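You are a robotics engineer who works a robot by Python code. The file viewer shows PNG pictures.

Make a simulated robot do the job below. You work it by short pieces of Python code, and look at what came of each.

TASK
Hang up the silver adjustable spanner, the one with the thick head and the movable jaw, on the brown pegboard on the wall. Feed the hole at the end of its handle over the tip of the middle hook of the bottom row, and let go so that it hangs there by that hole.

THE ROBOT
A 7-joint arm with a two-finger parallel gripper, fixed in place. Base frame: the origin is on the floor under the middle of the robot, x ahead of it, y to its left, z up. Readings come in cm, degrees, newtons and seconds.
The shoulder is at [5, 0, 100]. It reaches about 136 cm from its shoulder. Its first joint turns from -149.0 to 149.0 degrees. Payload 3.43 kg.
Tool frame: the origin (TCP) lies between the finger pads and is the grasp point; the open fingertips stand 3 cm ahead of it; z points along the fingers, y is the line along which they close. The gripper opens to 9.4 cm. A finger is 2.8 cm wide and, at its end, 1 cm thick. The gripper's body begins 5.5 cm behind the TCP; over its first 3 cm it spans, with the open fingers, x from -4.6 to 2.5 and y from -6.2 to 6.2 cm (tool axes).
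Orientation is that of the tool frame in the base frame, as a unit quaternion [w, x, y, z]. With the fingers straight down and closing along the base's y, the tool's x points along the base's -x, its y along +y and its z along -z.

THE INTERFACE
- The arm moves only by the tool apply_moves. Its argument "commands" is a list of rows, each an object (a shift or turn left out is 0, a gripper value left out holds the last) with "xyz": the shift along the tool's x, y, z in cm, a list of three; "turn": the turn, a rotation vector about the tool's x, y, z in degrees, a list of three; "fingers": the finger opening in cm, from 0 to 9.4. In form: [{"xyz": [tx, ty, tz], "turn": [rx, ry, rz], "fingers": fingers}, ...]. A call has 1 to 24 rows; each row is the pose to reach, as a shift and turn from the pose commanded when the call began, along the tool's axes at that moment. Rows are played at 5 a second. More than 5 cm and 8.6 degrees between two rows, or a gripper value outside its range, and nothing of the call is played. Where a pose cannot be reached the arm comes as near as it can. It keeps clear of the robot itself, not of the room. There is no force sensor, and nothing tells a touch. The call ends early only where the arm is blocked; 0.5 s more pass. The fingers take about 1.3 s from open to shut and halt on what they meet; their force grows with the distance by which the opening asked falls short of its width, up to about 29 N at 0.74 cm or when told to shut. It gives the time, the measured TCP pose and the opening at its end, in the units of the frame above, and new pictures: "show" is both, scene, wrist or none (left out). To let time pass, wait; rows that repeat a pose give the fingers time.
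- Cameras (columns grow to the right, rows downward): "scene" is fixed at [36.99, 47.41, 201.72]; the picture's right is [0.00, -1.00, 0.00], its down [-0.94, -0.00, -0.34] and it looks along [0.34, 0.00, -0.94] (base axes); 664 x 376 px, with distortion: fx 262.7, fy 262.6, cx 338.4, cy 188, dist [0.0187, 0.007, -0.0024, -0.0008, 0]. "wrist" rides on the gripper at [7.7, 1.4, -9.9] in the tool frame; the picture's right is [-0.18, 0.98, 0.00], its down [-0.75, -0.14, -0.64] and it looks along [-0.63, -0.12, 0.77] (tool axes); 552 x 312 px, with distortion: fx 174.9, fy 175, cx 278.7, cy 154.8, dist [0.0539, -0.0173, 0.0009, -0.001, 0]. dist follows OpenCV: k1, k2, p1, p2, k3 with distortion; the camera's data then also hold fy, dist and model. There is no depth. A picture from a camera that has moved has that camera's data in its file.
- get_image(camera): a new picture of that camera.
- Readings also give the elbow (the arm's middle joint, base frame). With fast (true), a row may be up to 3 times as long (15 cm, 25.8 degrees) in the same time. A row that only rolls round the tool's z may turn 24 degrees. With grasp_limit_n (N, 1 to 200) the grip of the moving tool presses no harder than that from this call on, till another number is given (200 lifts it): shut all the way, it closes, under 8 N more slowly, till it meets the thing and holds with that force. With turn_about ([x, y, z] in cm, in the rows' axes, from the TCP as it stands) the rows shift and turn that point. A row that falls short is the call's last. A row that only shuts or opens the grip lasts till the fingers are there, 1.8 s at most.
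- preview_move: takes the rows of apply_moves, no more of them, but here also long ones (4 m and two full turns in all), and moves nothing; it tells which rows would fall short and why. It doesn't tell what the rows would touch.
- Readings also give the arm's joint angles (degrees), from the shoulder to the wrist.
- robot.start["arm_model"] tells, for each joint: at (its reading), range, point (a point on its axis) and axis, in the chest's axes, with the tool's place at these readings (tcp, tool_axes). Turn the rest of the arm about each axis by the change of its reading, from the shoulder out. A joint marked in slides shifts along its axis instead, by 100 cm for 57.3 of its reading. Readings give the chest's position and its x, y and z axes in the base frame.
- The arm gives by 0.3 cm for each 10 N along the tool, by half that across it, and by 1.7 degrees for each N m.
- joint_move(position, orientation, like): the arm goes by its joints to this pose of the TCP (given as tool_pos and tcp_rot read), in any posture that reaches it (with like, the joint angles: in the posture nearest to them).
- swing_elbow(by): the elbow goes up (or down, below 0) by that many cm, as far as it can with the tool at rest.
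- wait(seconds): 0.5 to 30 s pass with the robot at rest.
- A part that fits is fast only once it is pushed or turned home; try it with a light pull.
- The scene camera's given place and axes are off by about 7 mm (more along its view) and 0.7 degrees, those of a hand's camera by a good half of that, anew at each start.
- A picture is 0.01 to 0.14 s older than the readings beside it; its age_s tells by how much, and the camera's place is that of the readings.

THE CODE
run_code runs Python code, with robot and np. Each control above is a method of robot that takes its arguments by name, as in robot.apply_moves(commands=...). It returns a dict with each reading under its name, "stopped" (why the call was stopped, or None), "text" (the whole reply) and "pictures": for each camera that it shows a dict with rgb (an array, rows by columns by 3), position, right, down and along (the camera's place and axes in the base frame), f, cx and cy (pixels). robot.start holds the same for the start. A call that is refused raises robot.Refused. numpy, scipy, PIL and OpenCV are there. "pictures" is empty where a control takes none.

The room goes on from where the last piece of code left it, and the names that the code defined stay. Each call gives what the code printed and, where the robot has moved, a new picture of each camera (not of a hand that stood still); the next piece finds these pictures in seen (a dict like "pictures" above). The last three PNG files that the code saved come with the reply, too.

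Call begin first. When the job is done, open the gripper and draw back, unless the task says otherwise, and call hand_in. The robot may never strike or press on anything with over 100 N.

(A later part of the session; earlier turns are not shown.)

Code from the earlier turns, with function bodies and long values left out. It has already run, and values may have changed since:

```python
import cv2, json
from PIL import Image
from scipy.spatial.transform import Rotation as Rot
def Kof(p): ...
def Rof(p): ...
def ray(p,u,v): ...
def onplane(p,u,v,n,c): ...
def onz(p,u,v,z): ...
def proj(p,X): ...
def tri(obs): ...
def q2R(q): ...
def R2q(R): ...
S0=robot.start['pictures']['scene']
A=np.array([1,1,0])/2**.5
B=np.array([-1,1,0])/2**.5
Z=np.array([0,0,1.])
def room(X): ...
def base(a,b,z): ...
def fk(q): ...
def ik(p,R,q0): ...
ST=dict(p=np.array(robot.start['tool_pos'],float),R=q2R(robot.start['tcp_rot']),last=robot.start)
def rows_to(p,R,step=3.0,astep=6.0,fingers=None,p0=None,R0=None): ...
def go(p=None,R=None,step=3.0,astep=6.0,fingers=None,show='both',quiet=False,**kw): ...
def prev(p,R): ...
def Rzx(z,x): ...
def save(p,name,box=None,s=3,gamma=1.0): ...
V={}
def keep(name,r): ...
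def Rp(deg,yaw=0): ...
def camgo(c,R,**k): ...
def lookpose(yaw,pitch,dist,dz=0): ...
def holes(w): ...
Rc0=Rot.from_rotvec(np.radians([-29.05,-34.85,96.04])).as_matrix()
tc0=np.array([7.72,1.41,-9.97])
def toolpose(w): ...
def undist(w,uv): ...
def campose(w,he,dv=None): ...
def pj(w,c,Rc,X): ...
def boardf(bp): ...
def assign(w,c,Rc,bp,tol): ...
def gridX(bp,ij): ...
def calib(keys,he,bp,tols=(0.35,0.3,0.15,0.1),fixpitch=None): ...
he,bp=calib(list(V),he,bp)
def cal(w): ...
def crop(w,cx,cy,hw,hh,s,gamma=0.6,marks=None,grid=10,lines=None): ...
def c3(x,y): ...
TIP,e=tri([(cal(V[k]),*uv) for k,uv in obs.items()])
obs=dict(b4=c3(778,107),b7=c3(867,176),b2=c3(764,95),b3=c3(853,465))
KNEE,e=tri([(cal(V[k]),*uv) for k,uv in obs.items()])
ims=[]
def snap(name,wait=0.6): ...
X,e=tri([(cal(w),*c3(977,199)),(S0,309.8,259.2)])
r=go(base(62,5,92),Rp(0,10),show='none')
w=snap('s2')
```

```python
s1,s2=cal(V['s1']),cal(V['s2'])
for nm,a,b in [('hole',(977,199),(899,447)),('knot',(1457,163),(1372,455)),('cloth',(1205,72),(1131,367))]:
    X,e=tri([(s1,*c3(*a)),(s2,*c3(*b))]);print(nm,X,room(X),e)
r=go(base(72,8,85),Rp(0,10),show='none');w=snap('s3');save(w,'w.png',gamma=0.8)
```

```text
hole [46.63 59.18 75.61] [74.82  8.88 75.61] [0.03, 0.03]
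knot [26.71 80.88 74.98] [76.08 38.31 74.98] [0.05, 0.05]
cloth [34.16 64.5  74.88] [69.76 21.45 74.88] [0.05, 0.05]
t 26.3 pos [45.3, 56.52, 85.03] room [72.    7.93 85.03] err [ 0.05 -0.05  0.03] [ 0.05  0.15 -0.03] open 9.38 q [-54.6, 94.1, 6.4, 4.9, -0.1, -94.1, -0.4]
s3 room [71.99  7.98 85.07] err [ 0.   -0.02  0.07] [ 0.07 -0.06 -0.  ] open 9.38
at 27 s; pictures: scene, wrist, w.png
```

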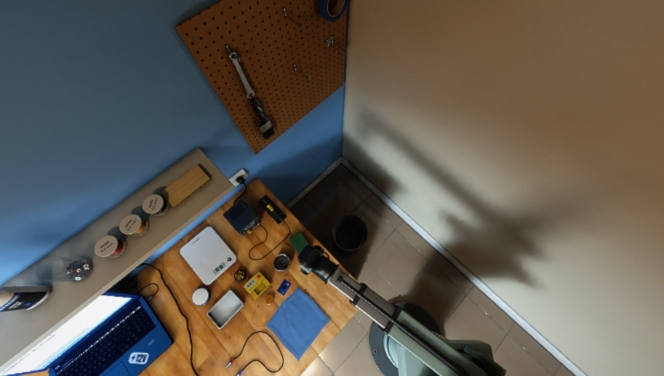

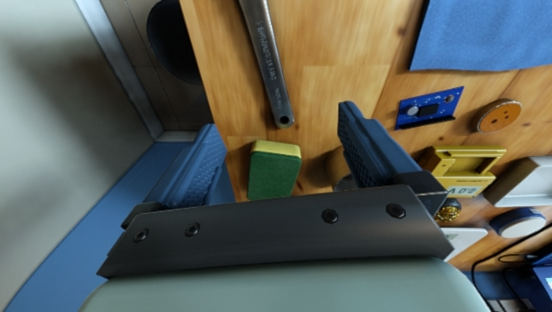

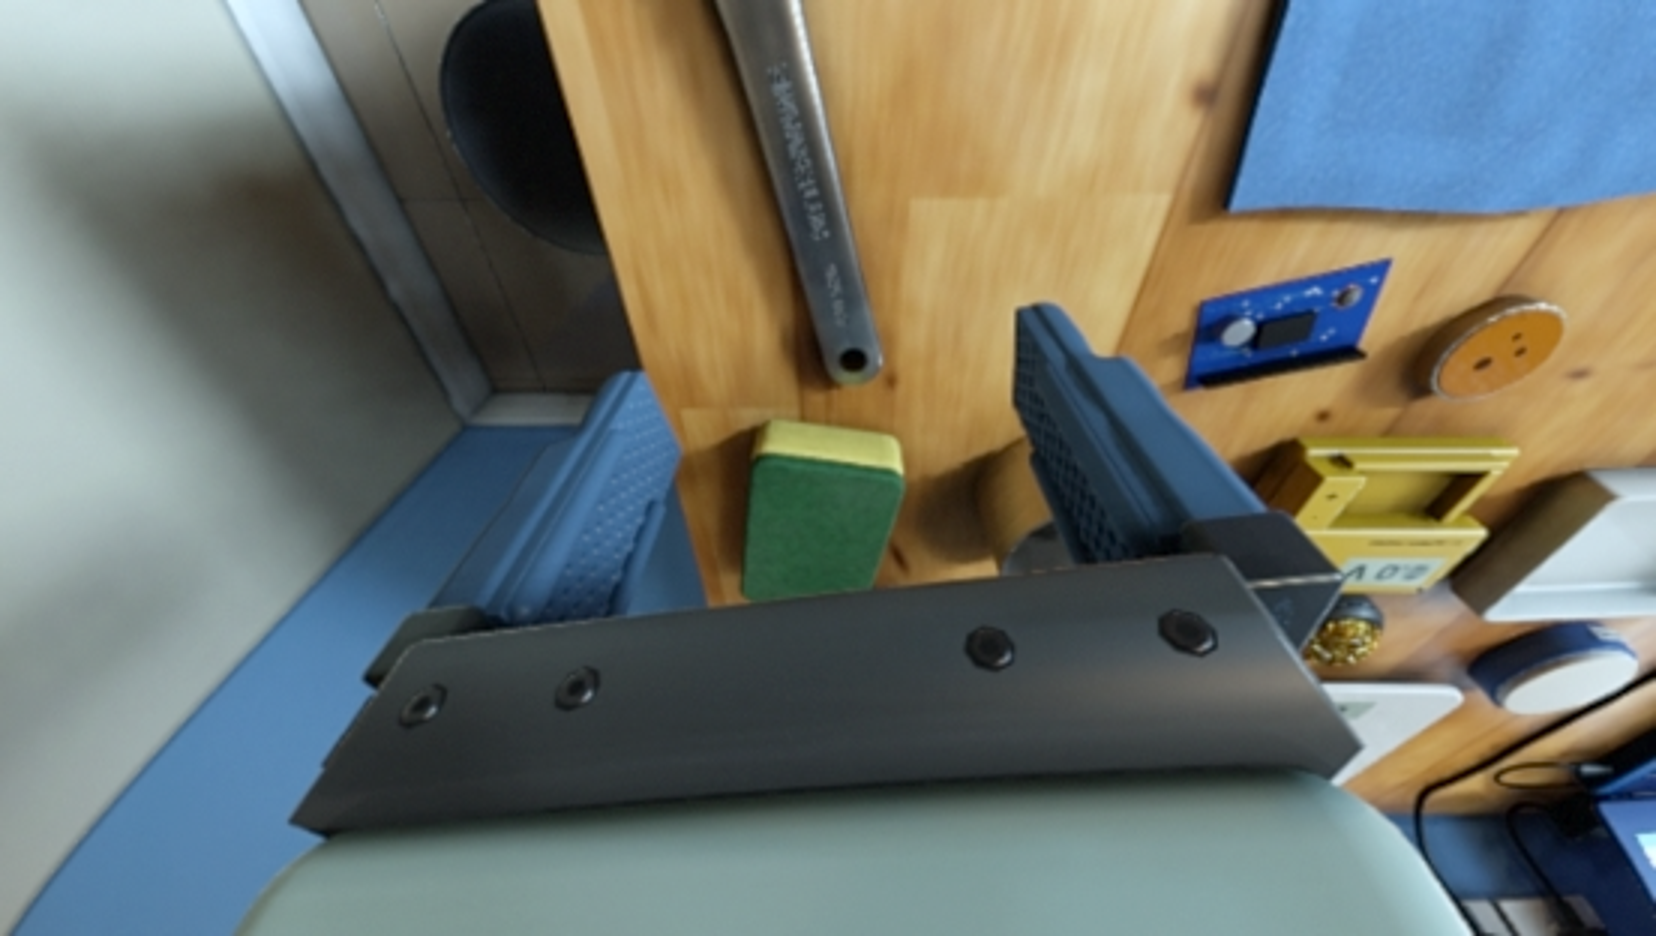

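```python
def ortho(w,o,ex,ey,xr,yr,s=50,gamma=0.7,grid=1):
    xs=np.arange(xr[0],xr[1],1/s);ys=np.arange(yr[1],yr[0],-1/s)
    X,Y=np.meshgrid(xs,ys);P=o+X.reshape(-1,1)*ex+Y.reshape(-1,1)*ey
    uv=pj(w,w['position'],Rof(w),P).astype(np.float32).reshape(len(ys),len(xs),2)
    im=(255*(w['rgb']/255.)**gamma).astype(np.uint8)
    out=cv2.remap(im,uv[...,0],uv[...,1],cv2.INTER_CUBIC)
    for x in np.arange(np.ceil(xr[0]/grid)*grid,xr[1],grid):
        i=int(round((x-xr[0])*s));cv2.line(out,(i,0),(i,8),(255,0,0),1);cv2.putText(out,'%g'%round(x,2),(i-8,20),0,0.4,(255,0,0),1)
        for y in np.arange(np.ceil(yr[0]/grid)*grid,yr[1],grid):
            j=int(round((yr[1]-y)*s));cv2.circle(out,(i,j),1,(255,0,0),-1)
    for y in np.arange(np.ceil(yr[0]/grid)*grid,yr[1],grid):
        j=int(round((yr[1]-y)*s));cv2.putText(out,'%g'%round(y,2),(2,j+4),0,0.4,(255,0,0),1)
    return out
s3=cal(V['s3'])
for nm,a,b,c in [('hole',(977,199),(899,447),(853,359)),('knot',(1185,2),(1108,313),(1203,93)),('knot2',(1001,232),(921,456),(890,374))]:
    X,e=tri([(s1,*c3(*a)),(s2,*c3(*b)),(s3,*c3(*c))]);print(nm,X,room(X),e)
Image.fromarray(np.vstack([ortho(w,base(0,0,75.8),A,B,(52,78),(1,11),60) for w in (s2,s3)])).save('o.png')
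```

```text
hole [46.61 59.09 75.66] [74.75  8.83 75.66] [0.09, 0.02, 0.11]
knot [33.48 60.54 74.99] [66.49 19.13 74.99] [0.1, 0.04, 0.13]
knot2 [47.09 62.48 72.98] [77.48 10.89 72.98] [0.56, 0.17, 0.6]
at 27 s; pictures: o.png
```

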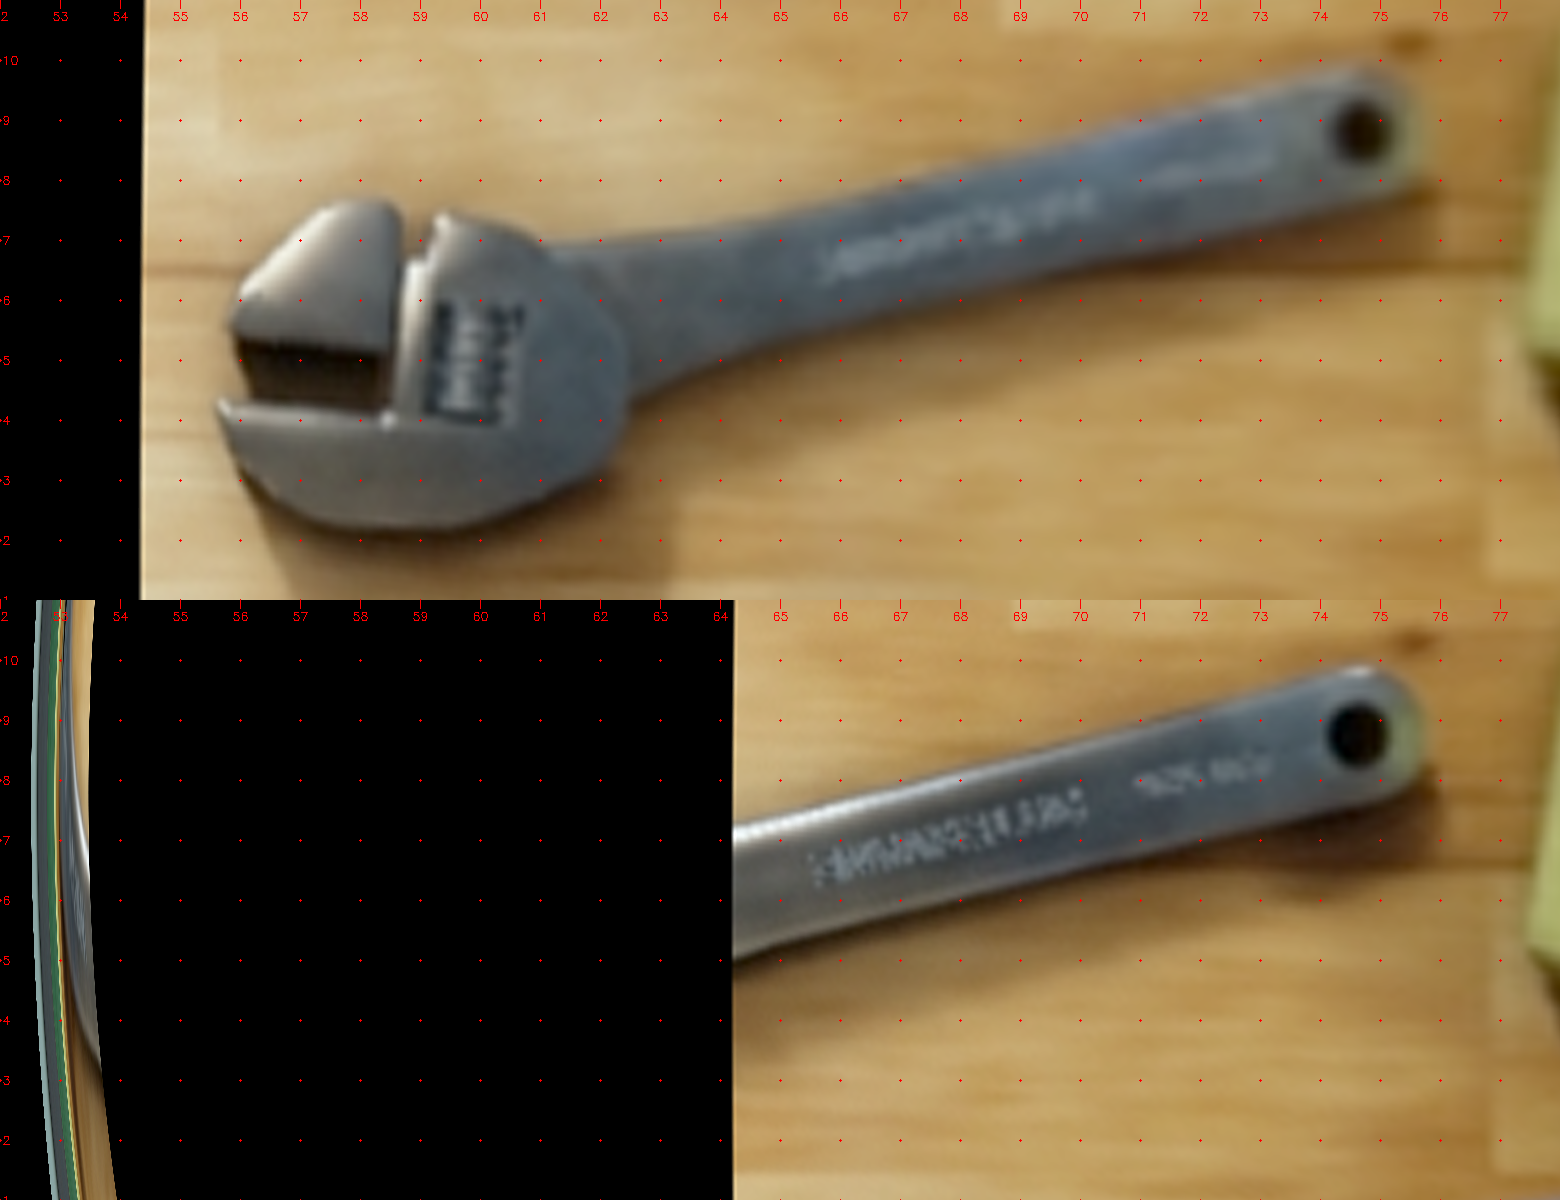

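```python
def toolcam(w):
    d=dict(w);Rc=Rc0@Rot.from_rotvec(np.radians(he[3:])).as_matrix();d.update(position=tc0+he[:3],right=Rc[:,0],down=Rc[:,1],along=Rc[:,2]);return d
T=toolcam(V['s3'])
for uv,y in [((642,371),-4.69),((681,452),-4.69),((1016,309),4.69),((1013,402),4.69)]:
    print(onplane(T,*c3(*uv),[0,1,0],y))
for L in (6,6.5,7,7.5,8): print(L,proj(T,[L,0,2.3]))
def Rb(deg,yaw=0): return Rp(deg,yaw)@np.diag([-1,-1,1.])
q=[-54,90,5,5,0,-90,170]
for yaw in (14.2,17,18,19): print(yaw,ik(base(68.2,7.13,78.1),Rb(0,yaw),q))
for pitch in (15,25,45,65,80,90):
    R=Rb(pitch);print(pitch,ik(TIP-R@[6.7,0,2.6],R,[-26,110,15,15,10,-80,160]))
Image.fromarray(crop(V['s3'],280,140,100,70,7,0.7)).save('f.png')
```

```text
[ 1.44 -4.69  2.76]
[-1.27 -4.69  2.75]
[1.6  4.69 2.39]
[-0.94  4.69  2.32]
6 [[255.94  43.11]]
6.5 [[253.44  32.13]]
7 [[250.75  20.33]]
7.5 [[247.86   7.64]]
8 [[244.75  -6.03]]
14.2 (array([-53.62,  88.33,   4.46,   4.45,   0.8 , -88.31, 172.  ]), np.float64(1.4455240415104254))
17 (array([-54.28,  88.34,   4.46,   4.46,   0.09, -88.34, 172.  ]), np.float64(0.17011246371333405))
18 (array([-54.37,  88.34,   4.46,   4.46,   0.  , -88.34, 171.37]), np.float64(6.799439187914876e-12))
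19 (array([-54.37,  88.34,   4.46,   4.46,   0.  , -88.34, 170.37]), np.float64(2.382323445411632e-13))
15 (array([ -27.69,  114.49,   18.17,   18.17,    4.49, -100.11,  164.04]), np.float64(2.3937363119193555e-14))
25 (array([-27.13, 114.01,  17.06,  17.06,   7.45, -90.08, 163.72]), np.float64(9.226778168332269e-15))
45 (array([-26.18, 111.84,  15.07,  15.07,  14.14, -69.01, 161.3 ]), np.float64(4.626497752778965e-14))
65 (array([-25.67, 108.14,  13.65,  13.65,  24.19, -47.07, 154.56]), np.float64(6.446373999597185e-14))
80 (array([-25.65, 104.66,  13.12,  13.12,  38.99, -31.25, 141.83]), np.float64(4.942158753962641e-14))
90 (array([-25.81, 102.21,  13.07,  13.07,  58.71, -22.62, 123.37]), np.float64(1.3827439951049963e-11))
at 27 s; pictures: f.png
```

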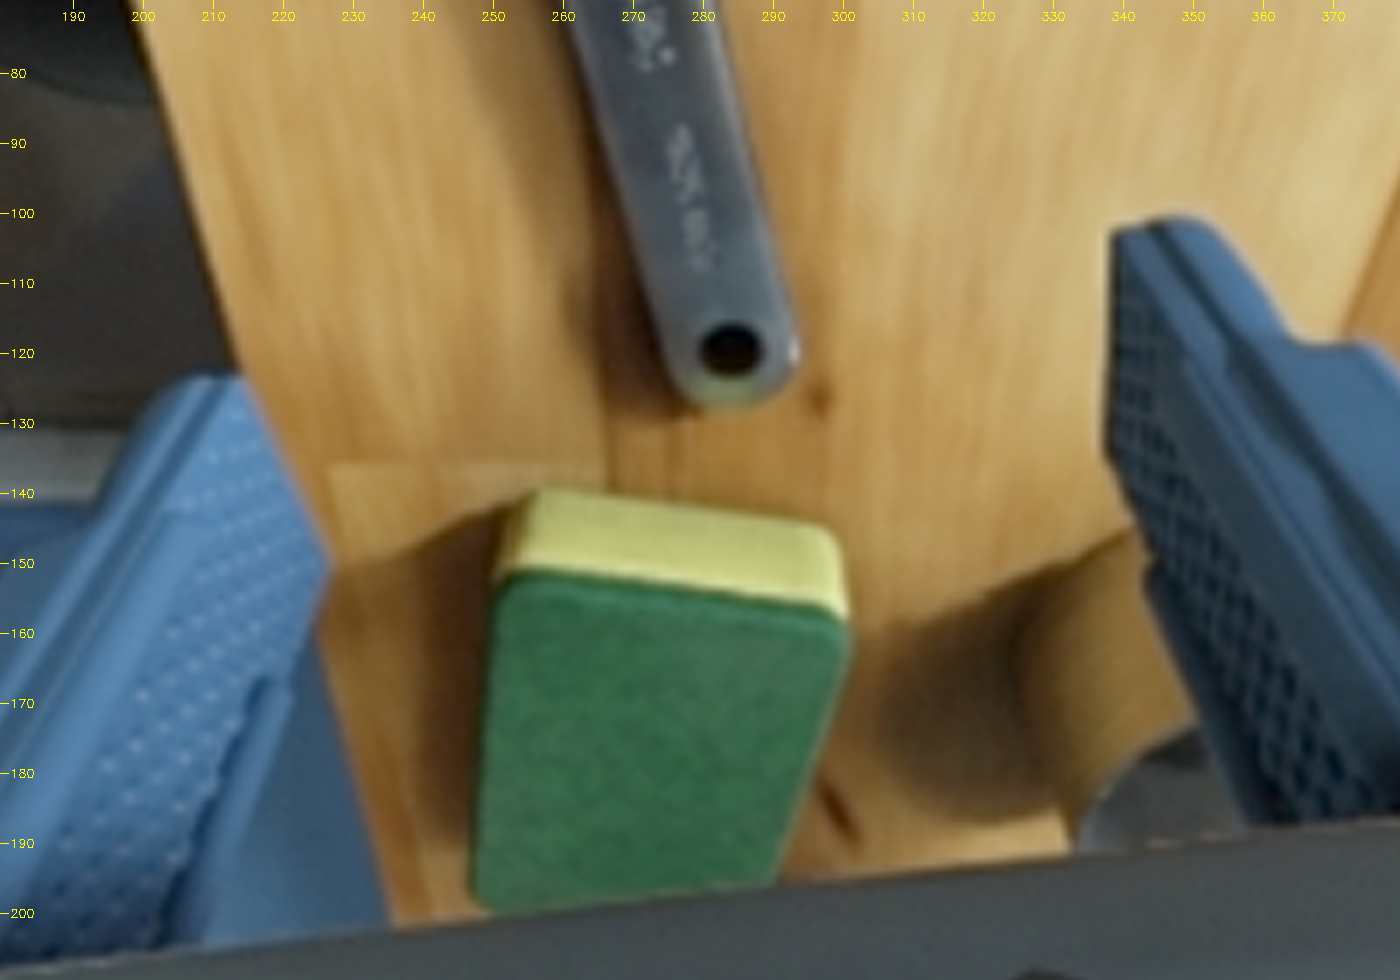

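```python
r=go(base(68,7.1,88),show='none')
r=go(R=Rb(0,18.5),astep=8,fingers=5.0,show='none')
w=snap('s4');print(r['joint angles']);save(w,'w.png',gamma=0.8)
```

```text
t 27.9 pos [43.09, 53.13, 88.2] room [68.04  7.1  88.2 ] err [0.03 0.03 0.2 ] [ 0.05 -0.1  -0.03] open 9.38 q [-54.3, 97.1, 5.3, 3.8, -0.1, -96.8, -0.7]
t 32.7 pos [43.11, 53.16, 87.94] room [68.07  7.11 87.94] err [ 0.05  0.06 -0.06] [-0.1  -0.06  0.25] open 5.02 q [-54.4, 97.0, 5.2, 3.9, -0.1, -97.1, 171.0]
s4 room [68.02  7.02 87.95] err [ 0.07 -0.04 -0.05] [-0.05 -0.06  0.02] open 5.02
[-54.4, 97.0, 5.2, 3.9, -0.1, -97.1, 171.0]
at 33 s; pictures: scene, wrist, w.png
```

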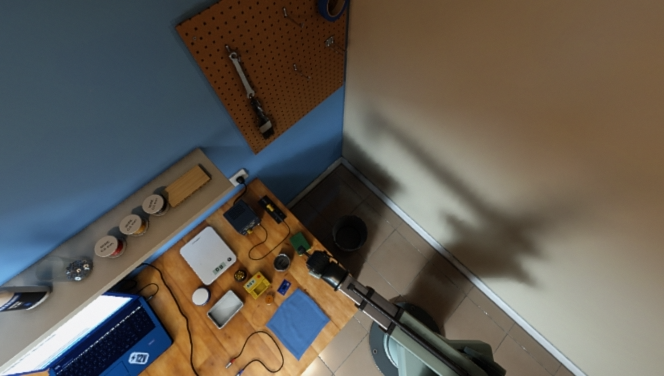

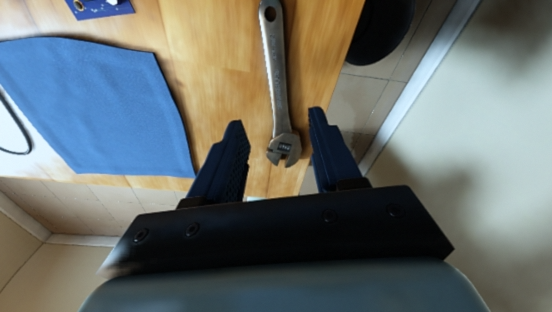

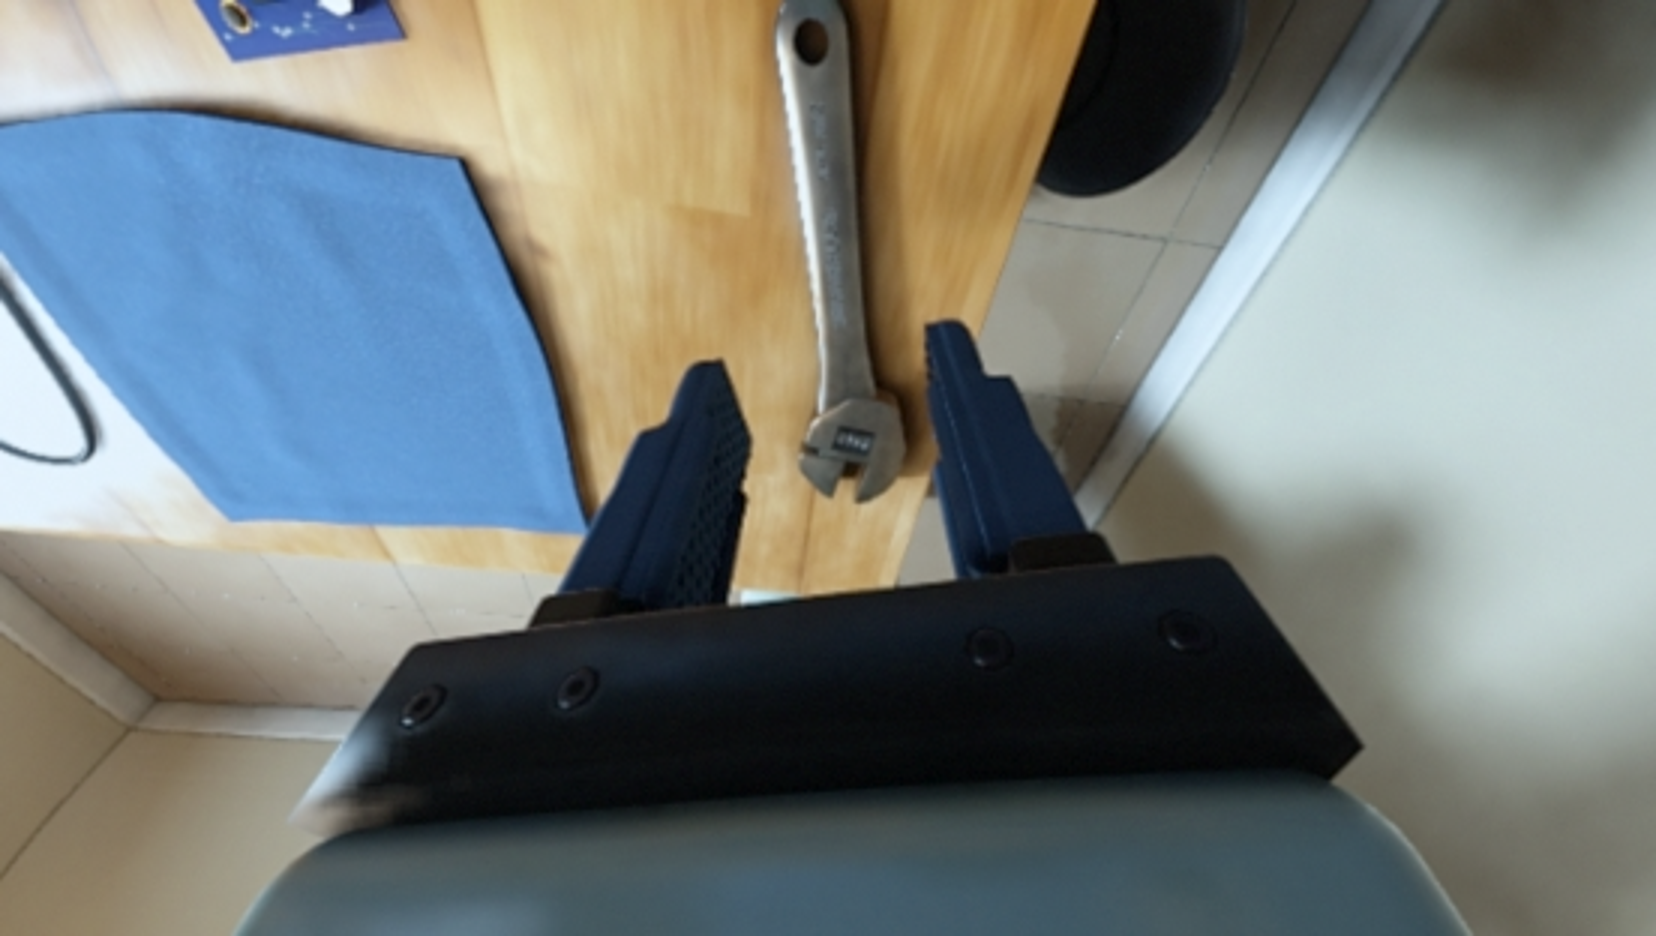

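```python
r=go(base(68.1,7.1,80.5),step=2,fingers=4.0,show='none')
w=snap('s5')
s4,s5=cal(V['s4']),cal(V['s5'])
X,e=tri([(s1,*c3(977,199)),(s2,*c3(899,447)),(s3,*c3(853,359)),(s4,*c3(811,42))]);print(room(X),e)
Image.fromarray(np.vstack([ortho(w,base(0,0,75.75),A,B,(54,78),(2,11),60) for w in (s4,s5)])).save('o.png')
```

```text
t 34.5 pos [43.33, 52.81, 80.44] room [67.98  6.7  80.44] err [ 0.2  -0.36 -0.06] [-0.1  -0.06 -0.  ] open 4.0 q [-54.2, 90.4, 5.0, 3.8, -0.1, -90.5, 170.6]
s5 room [67.98  6.78 80.51] err [ 0.14 -0.31  0.01] [-0.06 -0.04  0.01] open 4.0
[74.72  8.77 75.73] [0.13, 0.06, 0.09, 0.16]
at 35 s; pictures: scene, wrist, o.png
```

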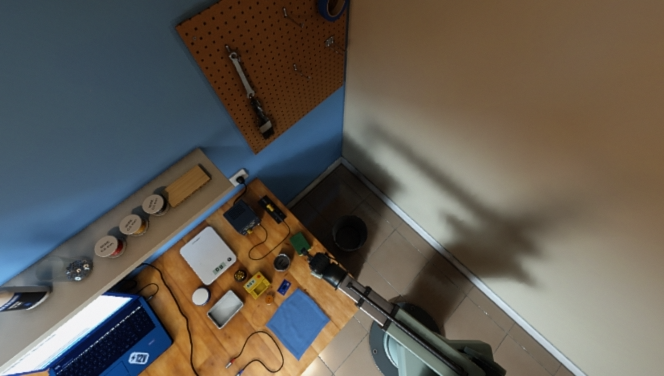

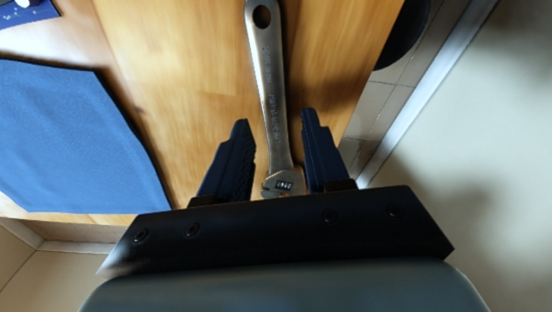

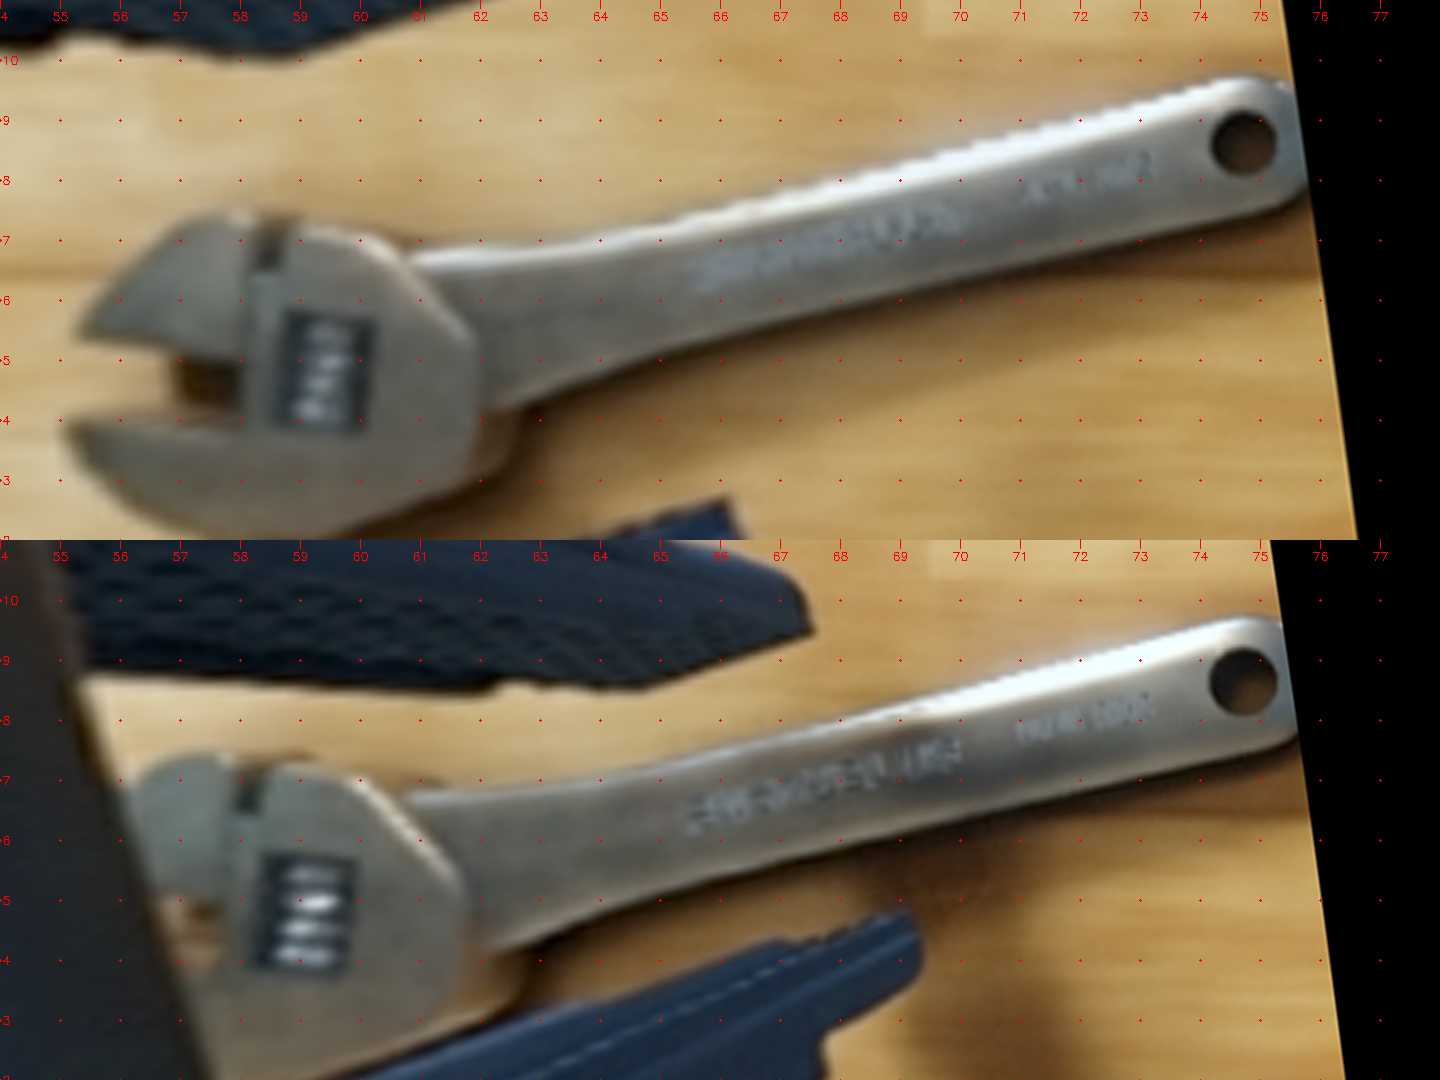

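```python
he[1]-=0.07
def meas(n=1):
    r=robot.apply_moves(commands=[dict(xyz=[0,0,0])]*n,show='wrist');w=dict(r['pictures']['wrist']);w['tp']=np.array(r['tool_pos']);w['tR']=q2R(r['tcp_rot']);ST['last']=r
    return toolpose(w)
def fine(p,tol=0.08,n=3,step=1.0):
    for i in range(n):
        P,Q=meas();e=p-P;print('  fine err',room(e))
        if np.linalg.norm(e)<tol:break
        go(ST['p']+e,step=step,show='none',quiet=True)
G=base(68.07,7.04,78.1)
go(G+Z*1.0,step=1,show='none');fine(G+Z*1.0,0.12)
go(ST['p']-Z*1.0,step=0.5,show='none')
w=snap('s6');save(w,'w.png',gamma=0.8)
```

```text
t 36.1 pos [43.09, 52.99, 78.98] room [67.94  7.   78.98] err [-0.06 -0.12 -0.12] [-0.1  -0.06 -0.  ] open 4.0 q [-54.2, 89.2, 5.0, 3.8, -0.1, -89.2, 170.7]
  fine err [0.2  0.14 0.08]
  fine err [ 0.   -0.07 -0.09]
t 38.0 pos [43.25, 53.32, 78.26] room [68.29  7.12 78.26] err [ 0.06 -0.03  0.08] [-0.1  -0.06 -0.  ] open 4.0 q [-54.4, 88.5, 5.1, 3.9, -0.1, -88.6, 170.8]
s6 room [68.27  7.04 78.26] err [ 0.1  -0.1   0.08] [-0.06 -0.08 -0.02] open 4.0
at 39 s; pictures: scene, wrist, w.png
```

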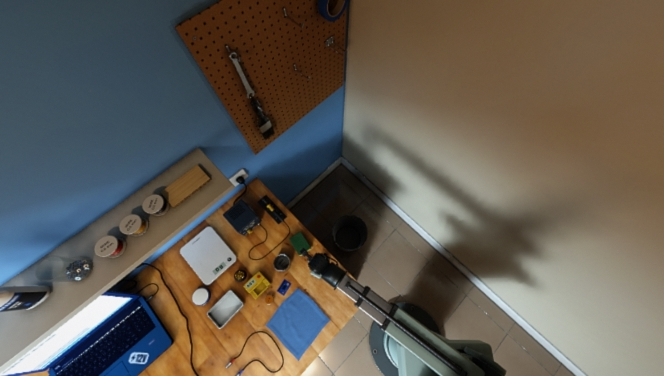

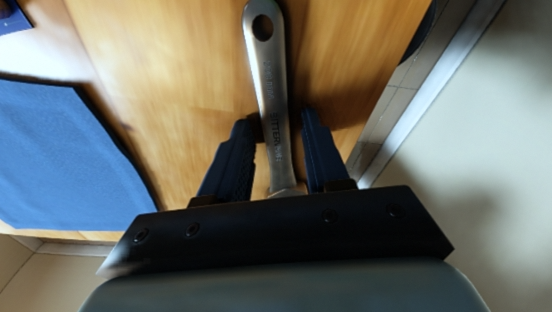

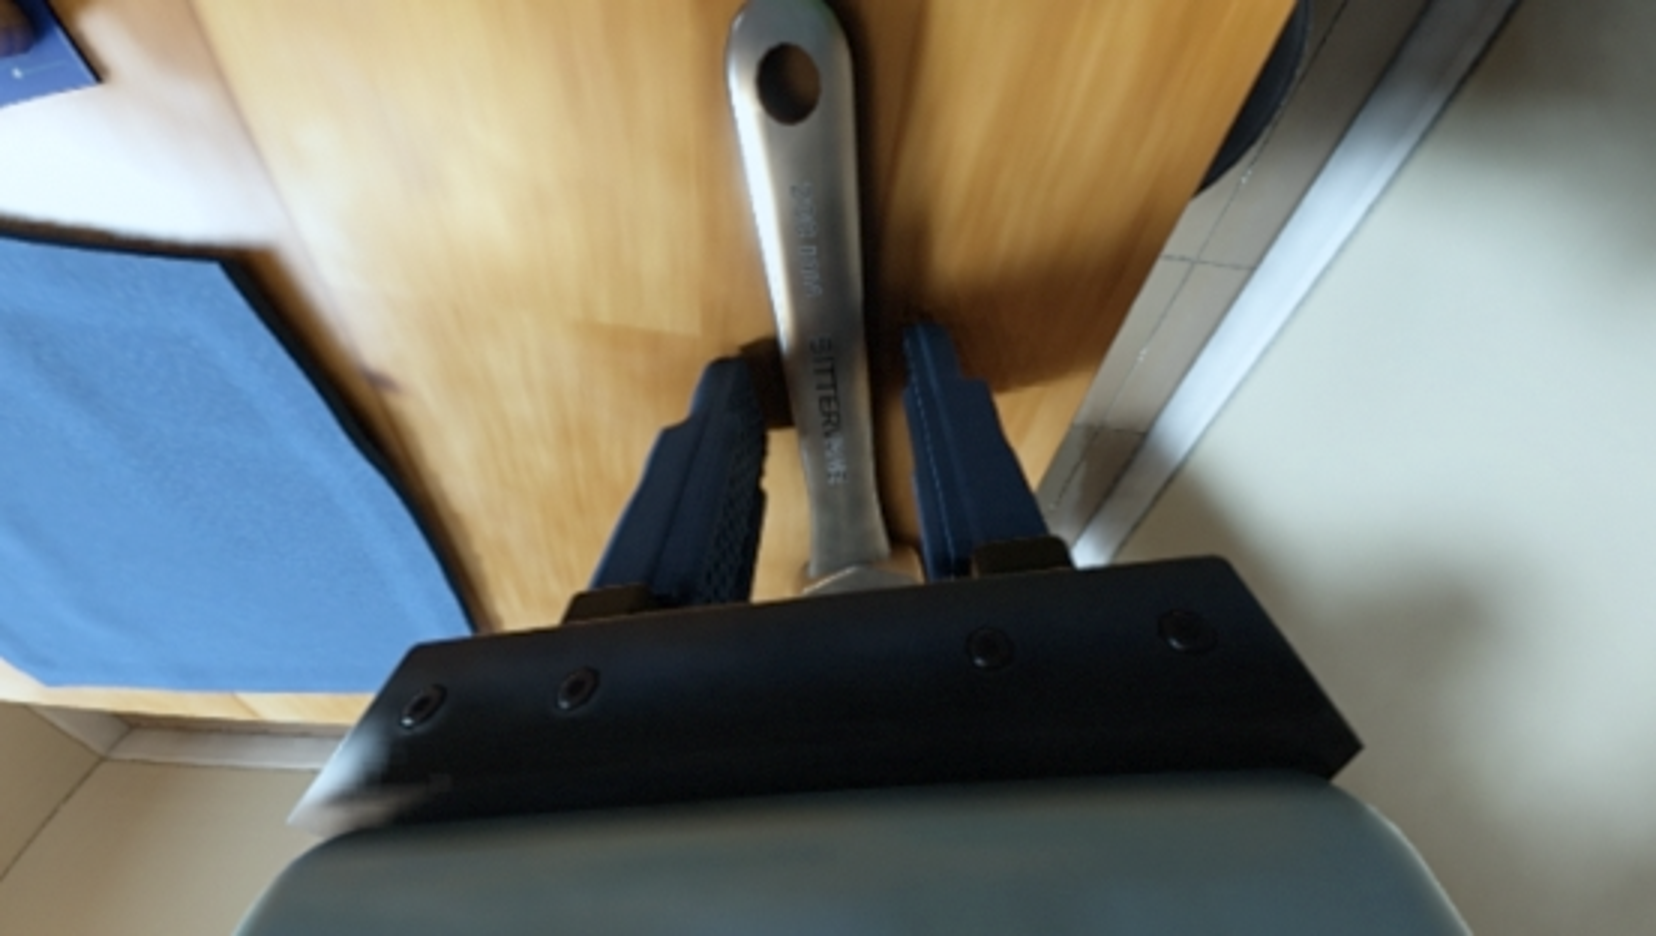

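```python
go(ST['p']+base(-0.25,-0.06,-0.17),step=0.2,show='none')
w=snap('s7')
r=robot.apply_moves(commands=[dict(fingers=3.0),dict(fingers=2.5),dict(fingers=2.1),dict(fingers=1.7),dict(fingers=0),dict(fingers=0)],show='none');print(r['opening'],r['tool_pos'])
w=snap('g0');save(w,'w.png',gamma=0.8)
```

```text
t 39.4 pos [43.17, 53.16, 78.06] room [68.12  7.06 78.06] err [0.11 0.03 0.05] [-0.1  -0.06 -0.  ] open 4.0 q [-54.3, 88.3, 5.0, 3.8, -0.1, -88.3, 170.7]
s7 room [68.09  7.01 78.06] err [ 0.12 -0.03  0.05] [-0.09 -0.06  0.02] open 4.0
2.1 [43.15, 53.18, 78.07]
g0 room [68.08  7.03 78.07] err [ 0.1  -0.02  0.06] [-0.08 -0.06  0.11] open 2.1
at 43 s; pictures: scene, wrist, w.png
```

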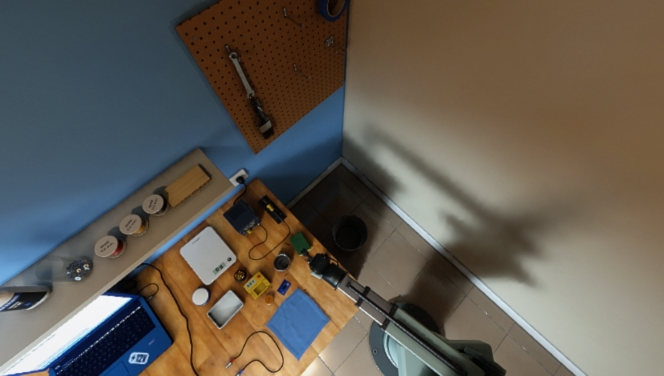

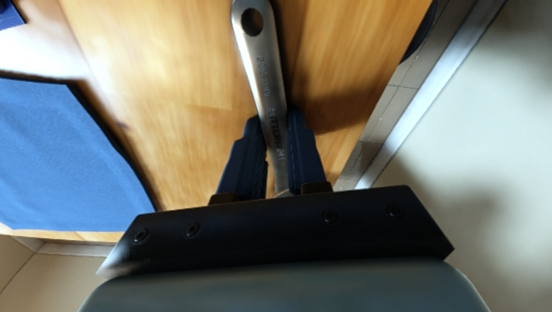

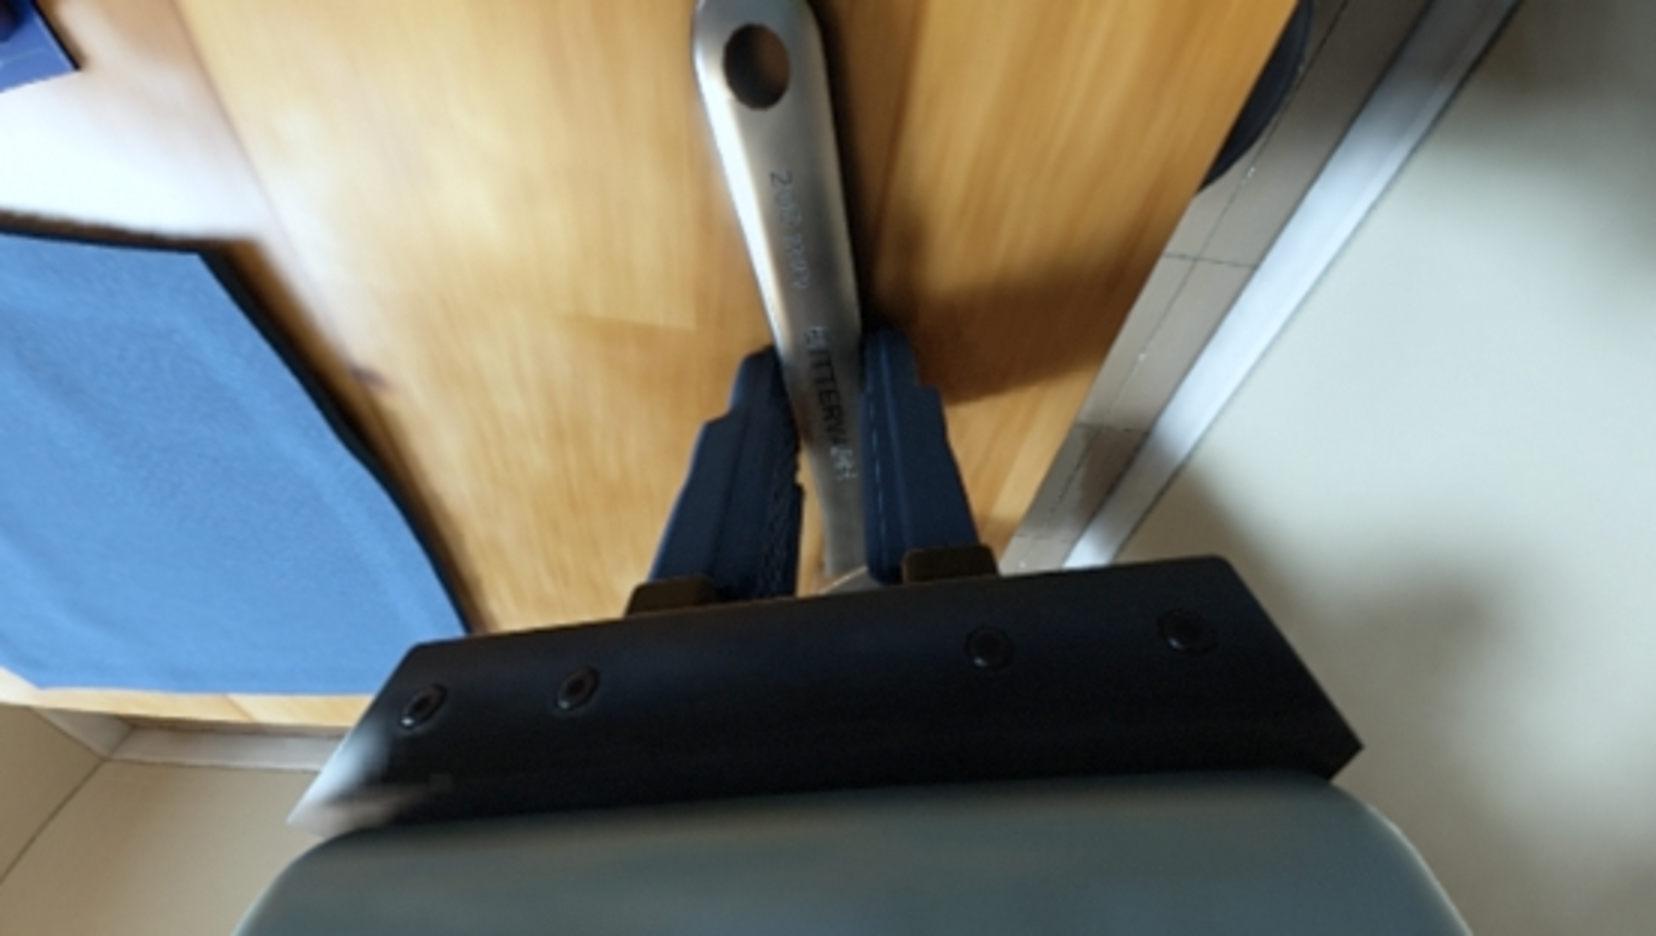

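```python
go(ST['p']+Z*1.5,step=0.3,show='none')
w=snap('g1');robot.wait(seconds=3);w=snap('g2')
T=toolcam(V['g0'])
Image.fromarray(np.hstack([crop(V[k],262,100,45,100,5,0.7) for k in ('g0','g1','g2')])).save('c.png')
```

```text
t 44.3 pos [42.96, 53.13, 79.66] room [67.95  7.19 79.66] err [-0.1  -0.    0.15] [-0.16  0.04  0.16] open 2.1 q [-54.4, 89.6, 5.0, 3.8, 0.0, -89.5, 171.0]
g1 room [67.96  7.14 79.62] err [-0.05 -0.03  0.11] [-0.11  0.11  0.15] open 2.1
g2 room [67.96  7.14 79.62] err [-0.05 -0.03  0.11] [-0.11  0.11  0.15] open 2.1
at 49 s; pictures: scene, wrist, c.png
```

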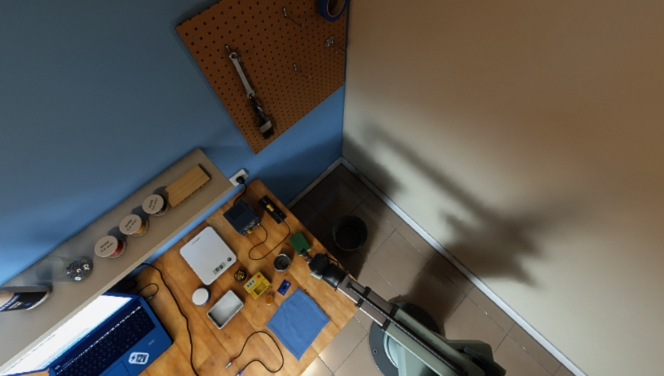

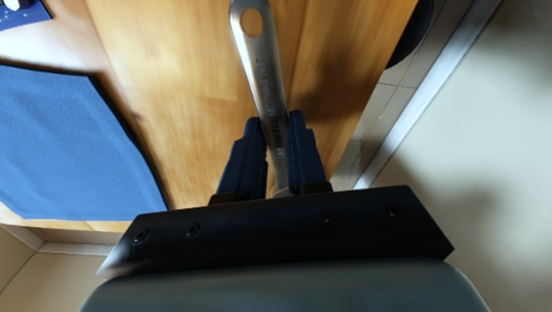

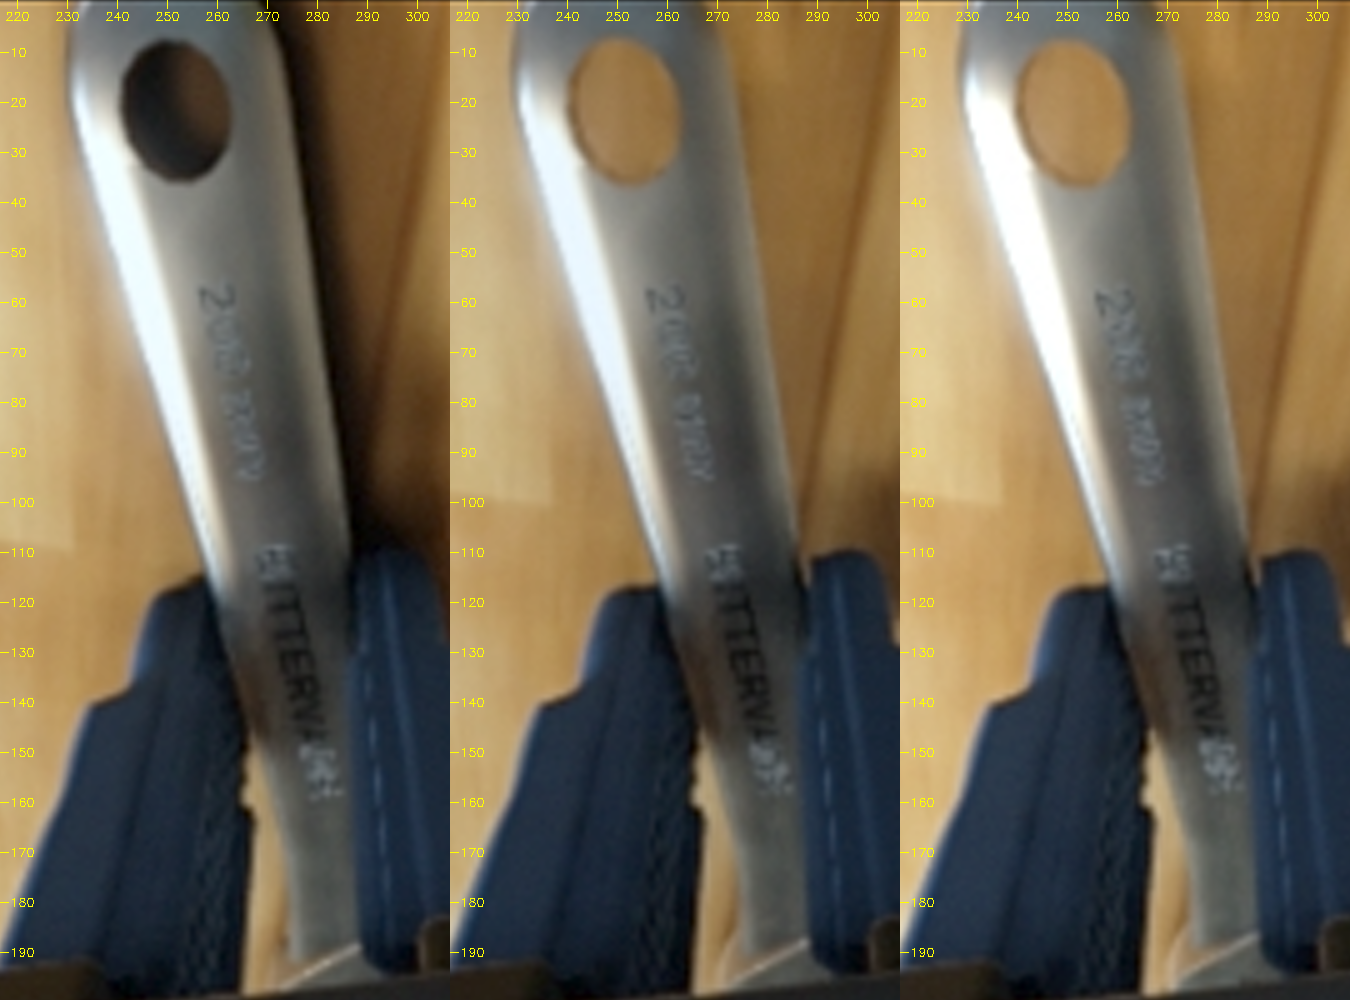

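```python
def headedge(w):
    g=w['rgb'].astype(float).mean(2);out=[]
    for c in (277,280,283):
        s=g[180:197,c];i=np.argmax(s[2:-2])+2
        out.append(180+i+0.5*(s[i-1]-s[i+1])/(s[i-1]-2*s[i]+s[i+1]))
    return np.array(out)
robot.wait(seconds=6);w=snap('g3')
for k in ('g0','g1','g2','g3'):print(k,headedge(V[k]))
Image.fromarray(np.vstack([np.hstack([crop(V[k],278,180,20,20,9,0.7) for k in ('g0','g1','g2','g3')]),np.hstack([crop(V[k],252,22,20,20,9,0.7) for k in ('g0','g1','g2','g3')])])).save('c.png')
```

```text
g3 room [67.96  7.14 79.62] err [-0.05 -0.03  0.11] [-0.11  0.11  0.15] open 2.1
g0 [194.54 192.99 191.5 ]
g1 [193.61 192.01 190.47]
g2 [191.82 190.6  189.18]
g3 [188.95 188.02 186.73]
at 55 s; pictures: scene, wrist, c.png
```

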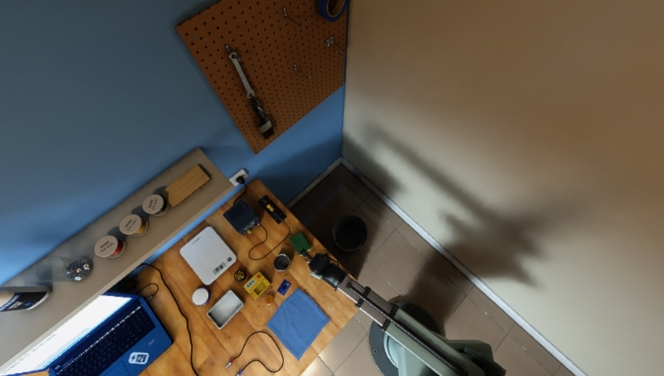

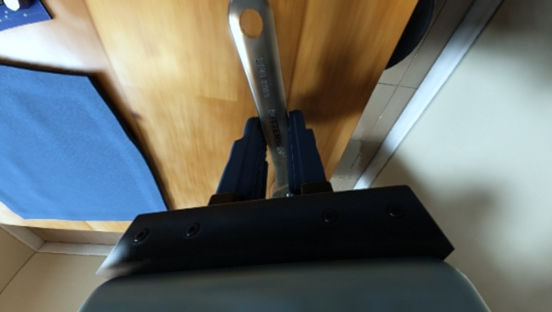

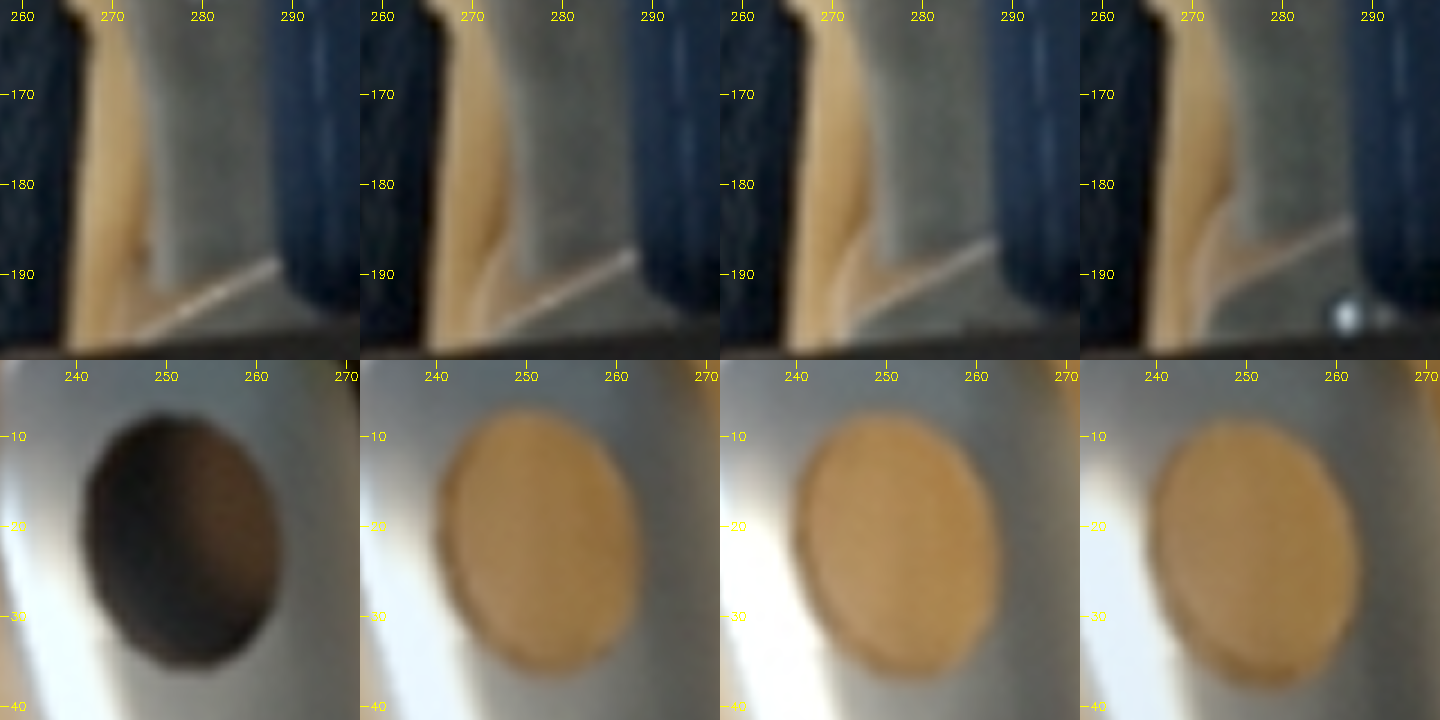

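```python
w=snap('g4',0.2);print(headedge(w),ST['last']['clock'])
go(ST['p']-Z*1.5,step=0.3,show='none')
r=robot.apply_moves(commands=[dict(fingers=2.3),dict(fingers=2.8),dict(fingers=2.8)],show='none')
w=snap('g5');print(headedge(w));save(w,'w.png',gamma=0.8)
```

```text
g4 room [67.96  7.14 79.62] err [-0.05 -0.03  0.11] [-0.11  0.11  0.15] open 2.1
[188.74 187.89 186.48] 55.7
t 57.0 pos [43.05, 53.02, 78.17] room [67.93  7.05 78.17] err [-0.01 -0.11  0.16] [-0.01 -0.41  0.16] open 2.1 q [-54.3, 88.4, 5.0, 3.8, 0.0, -88.8, 170.9]
g5 room [68.06  7.02 78.05] err [ 0.1  -0.04  0.04] [ 0.11 -0.06  0.16] open 2.78
[196.19 192.96 191.22]
at 59 s; pictures: scene, wrist, w.png
```

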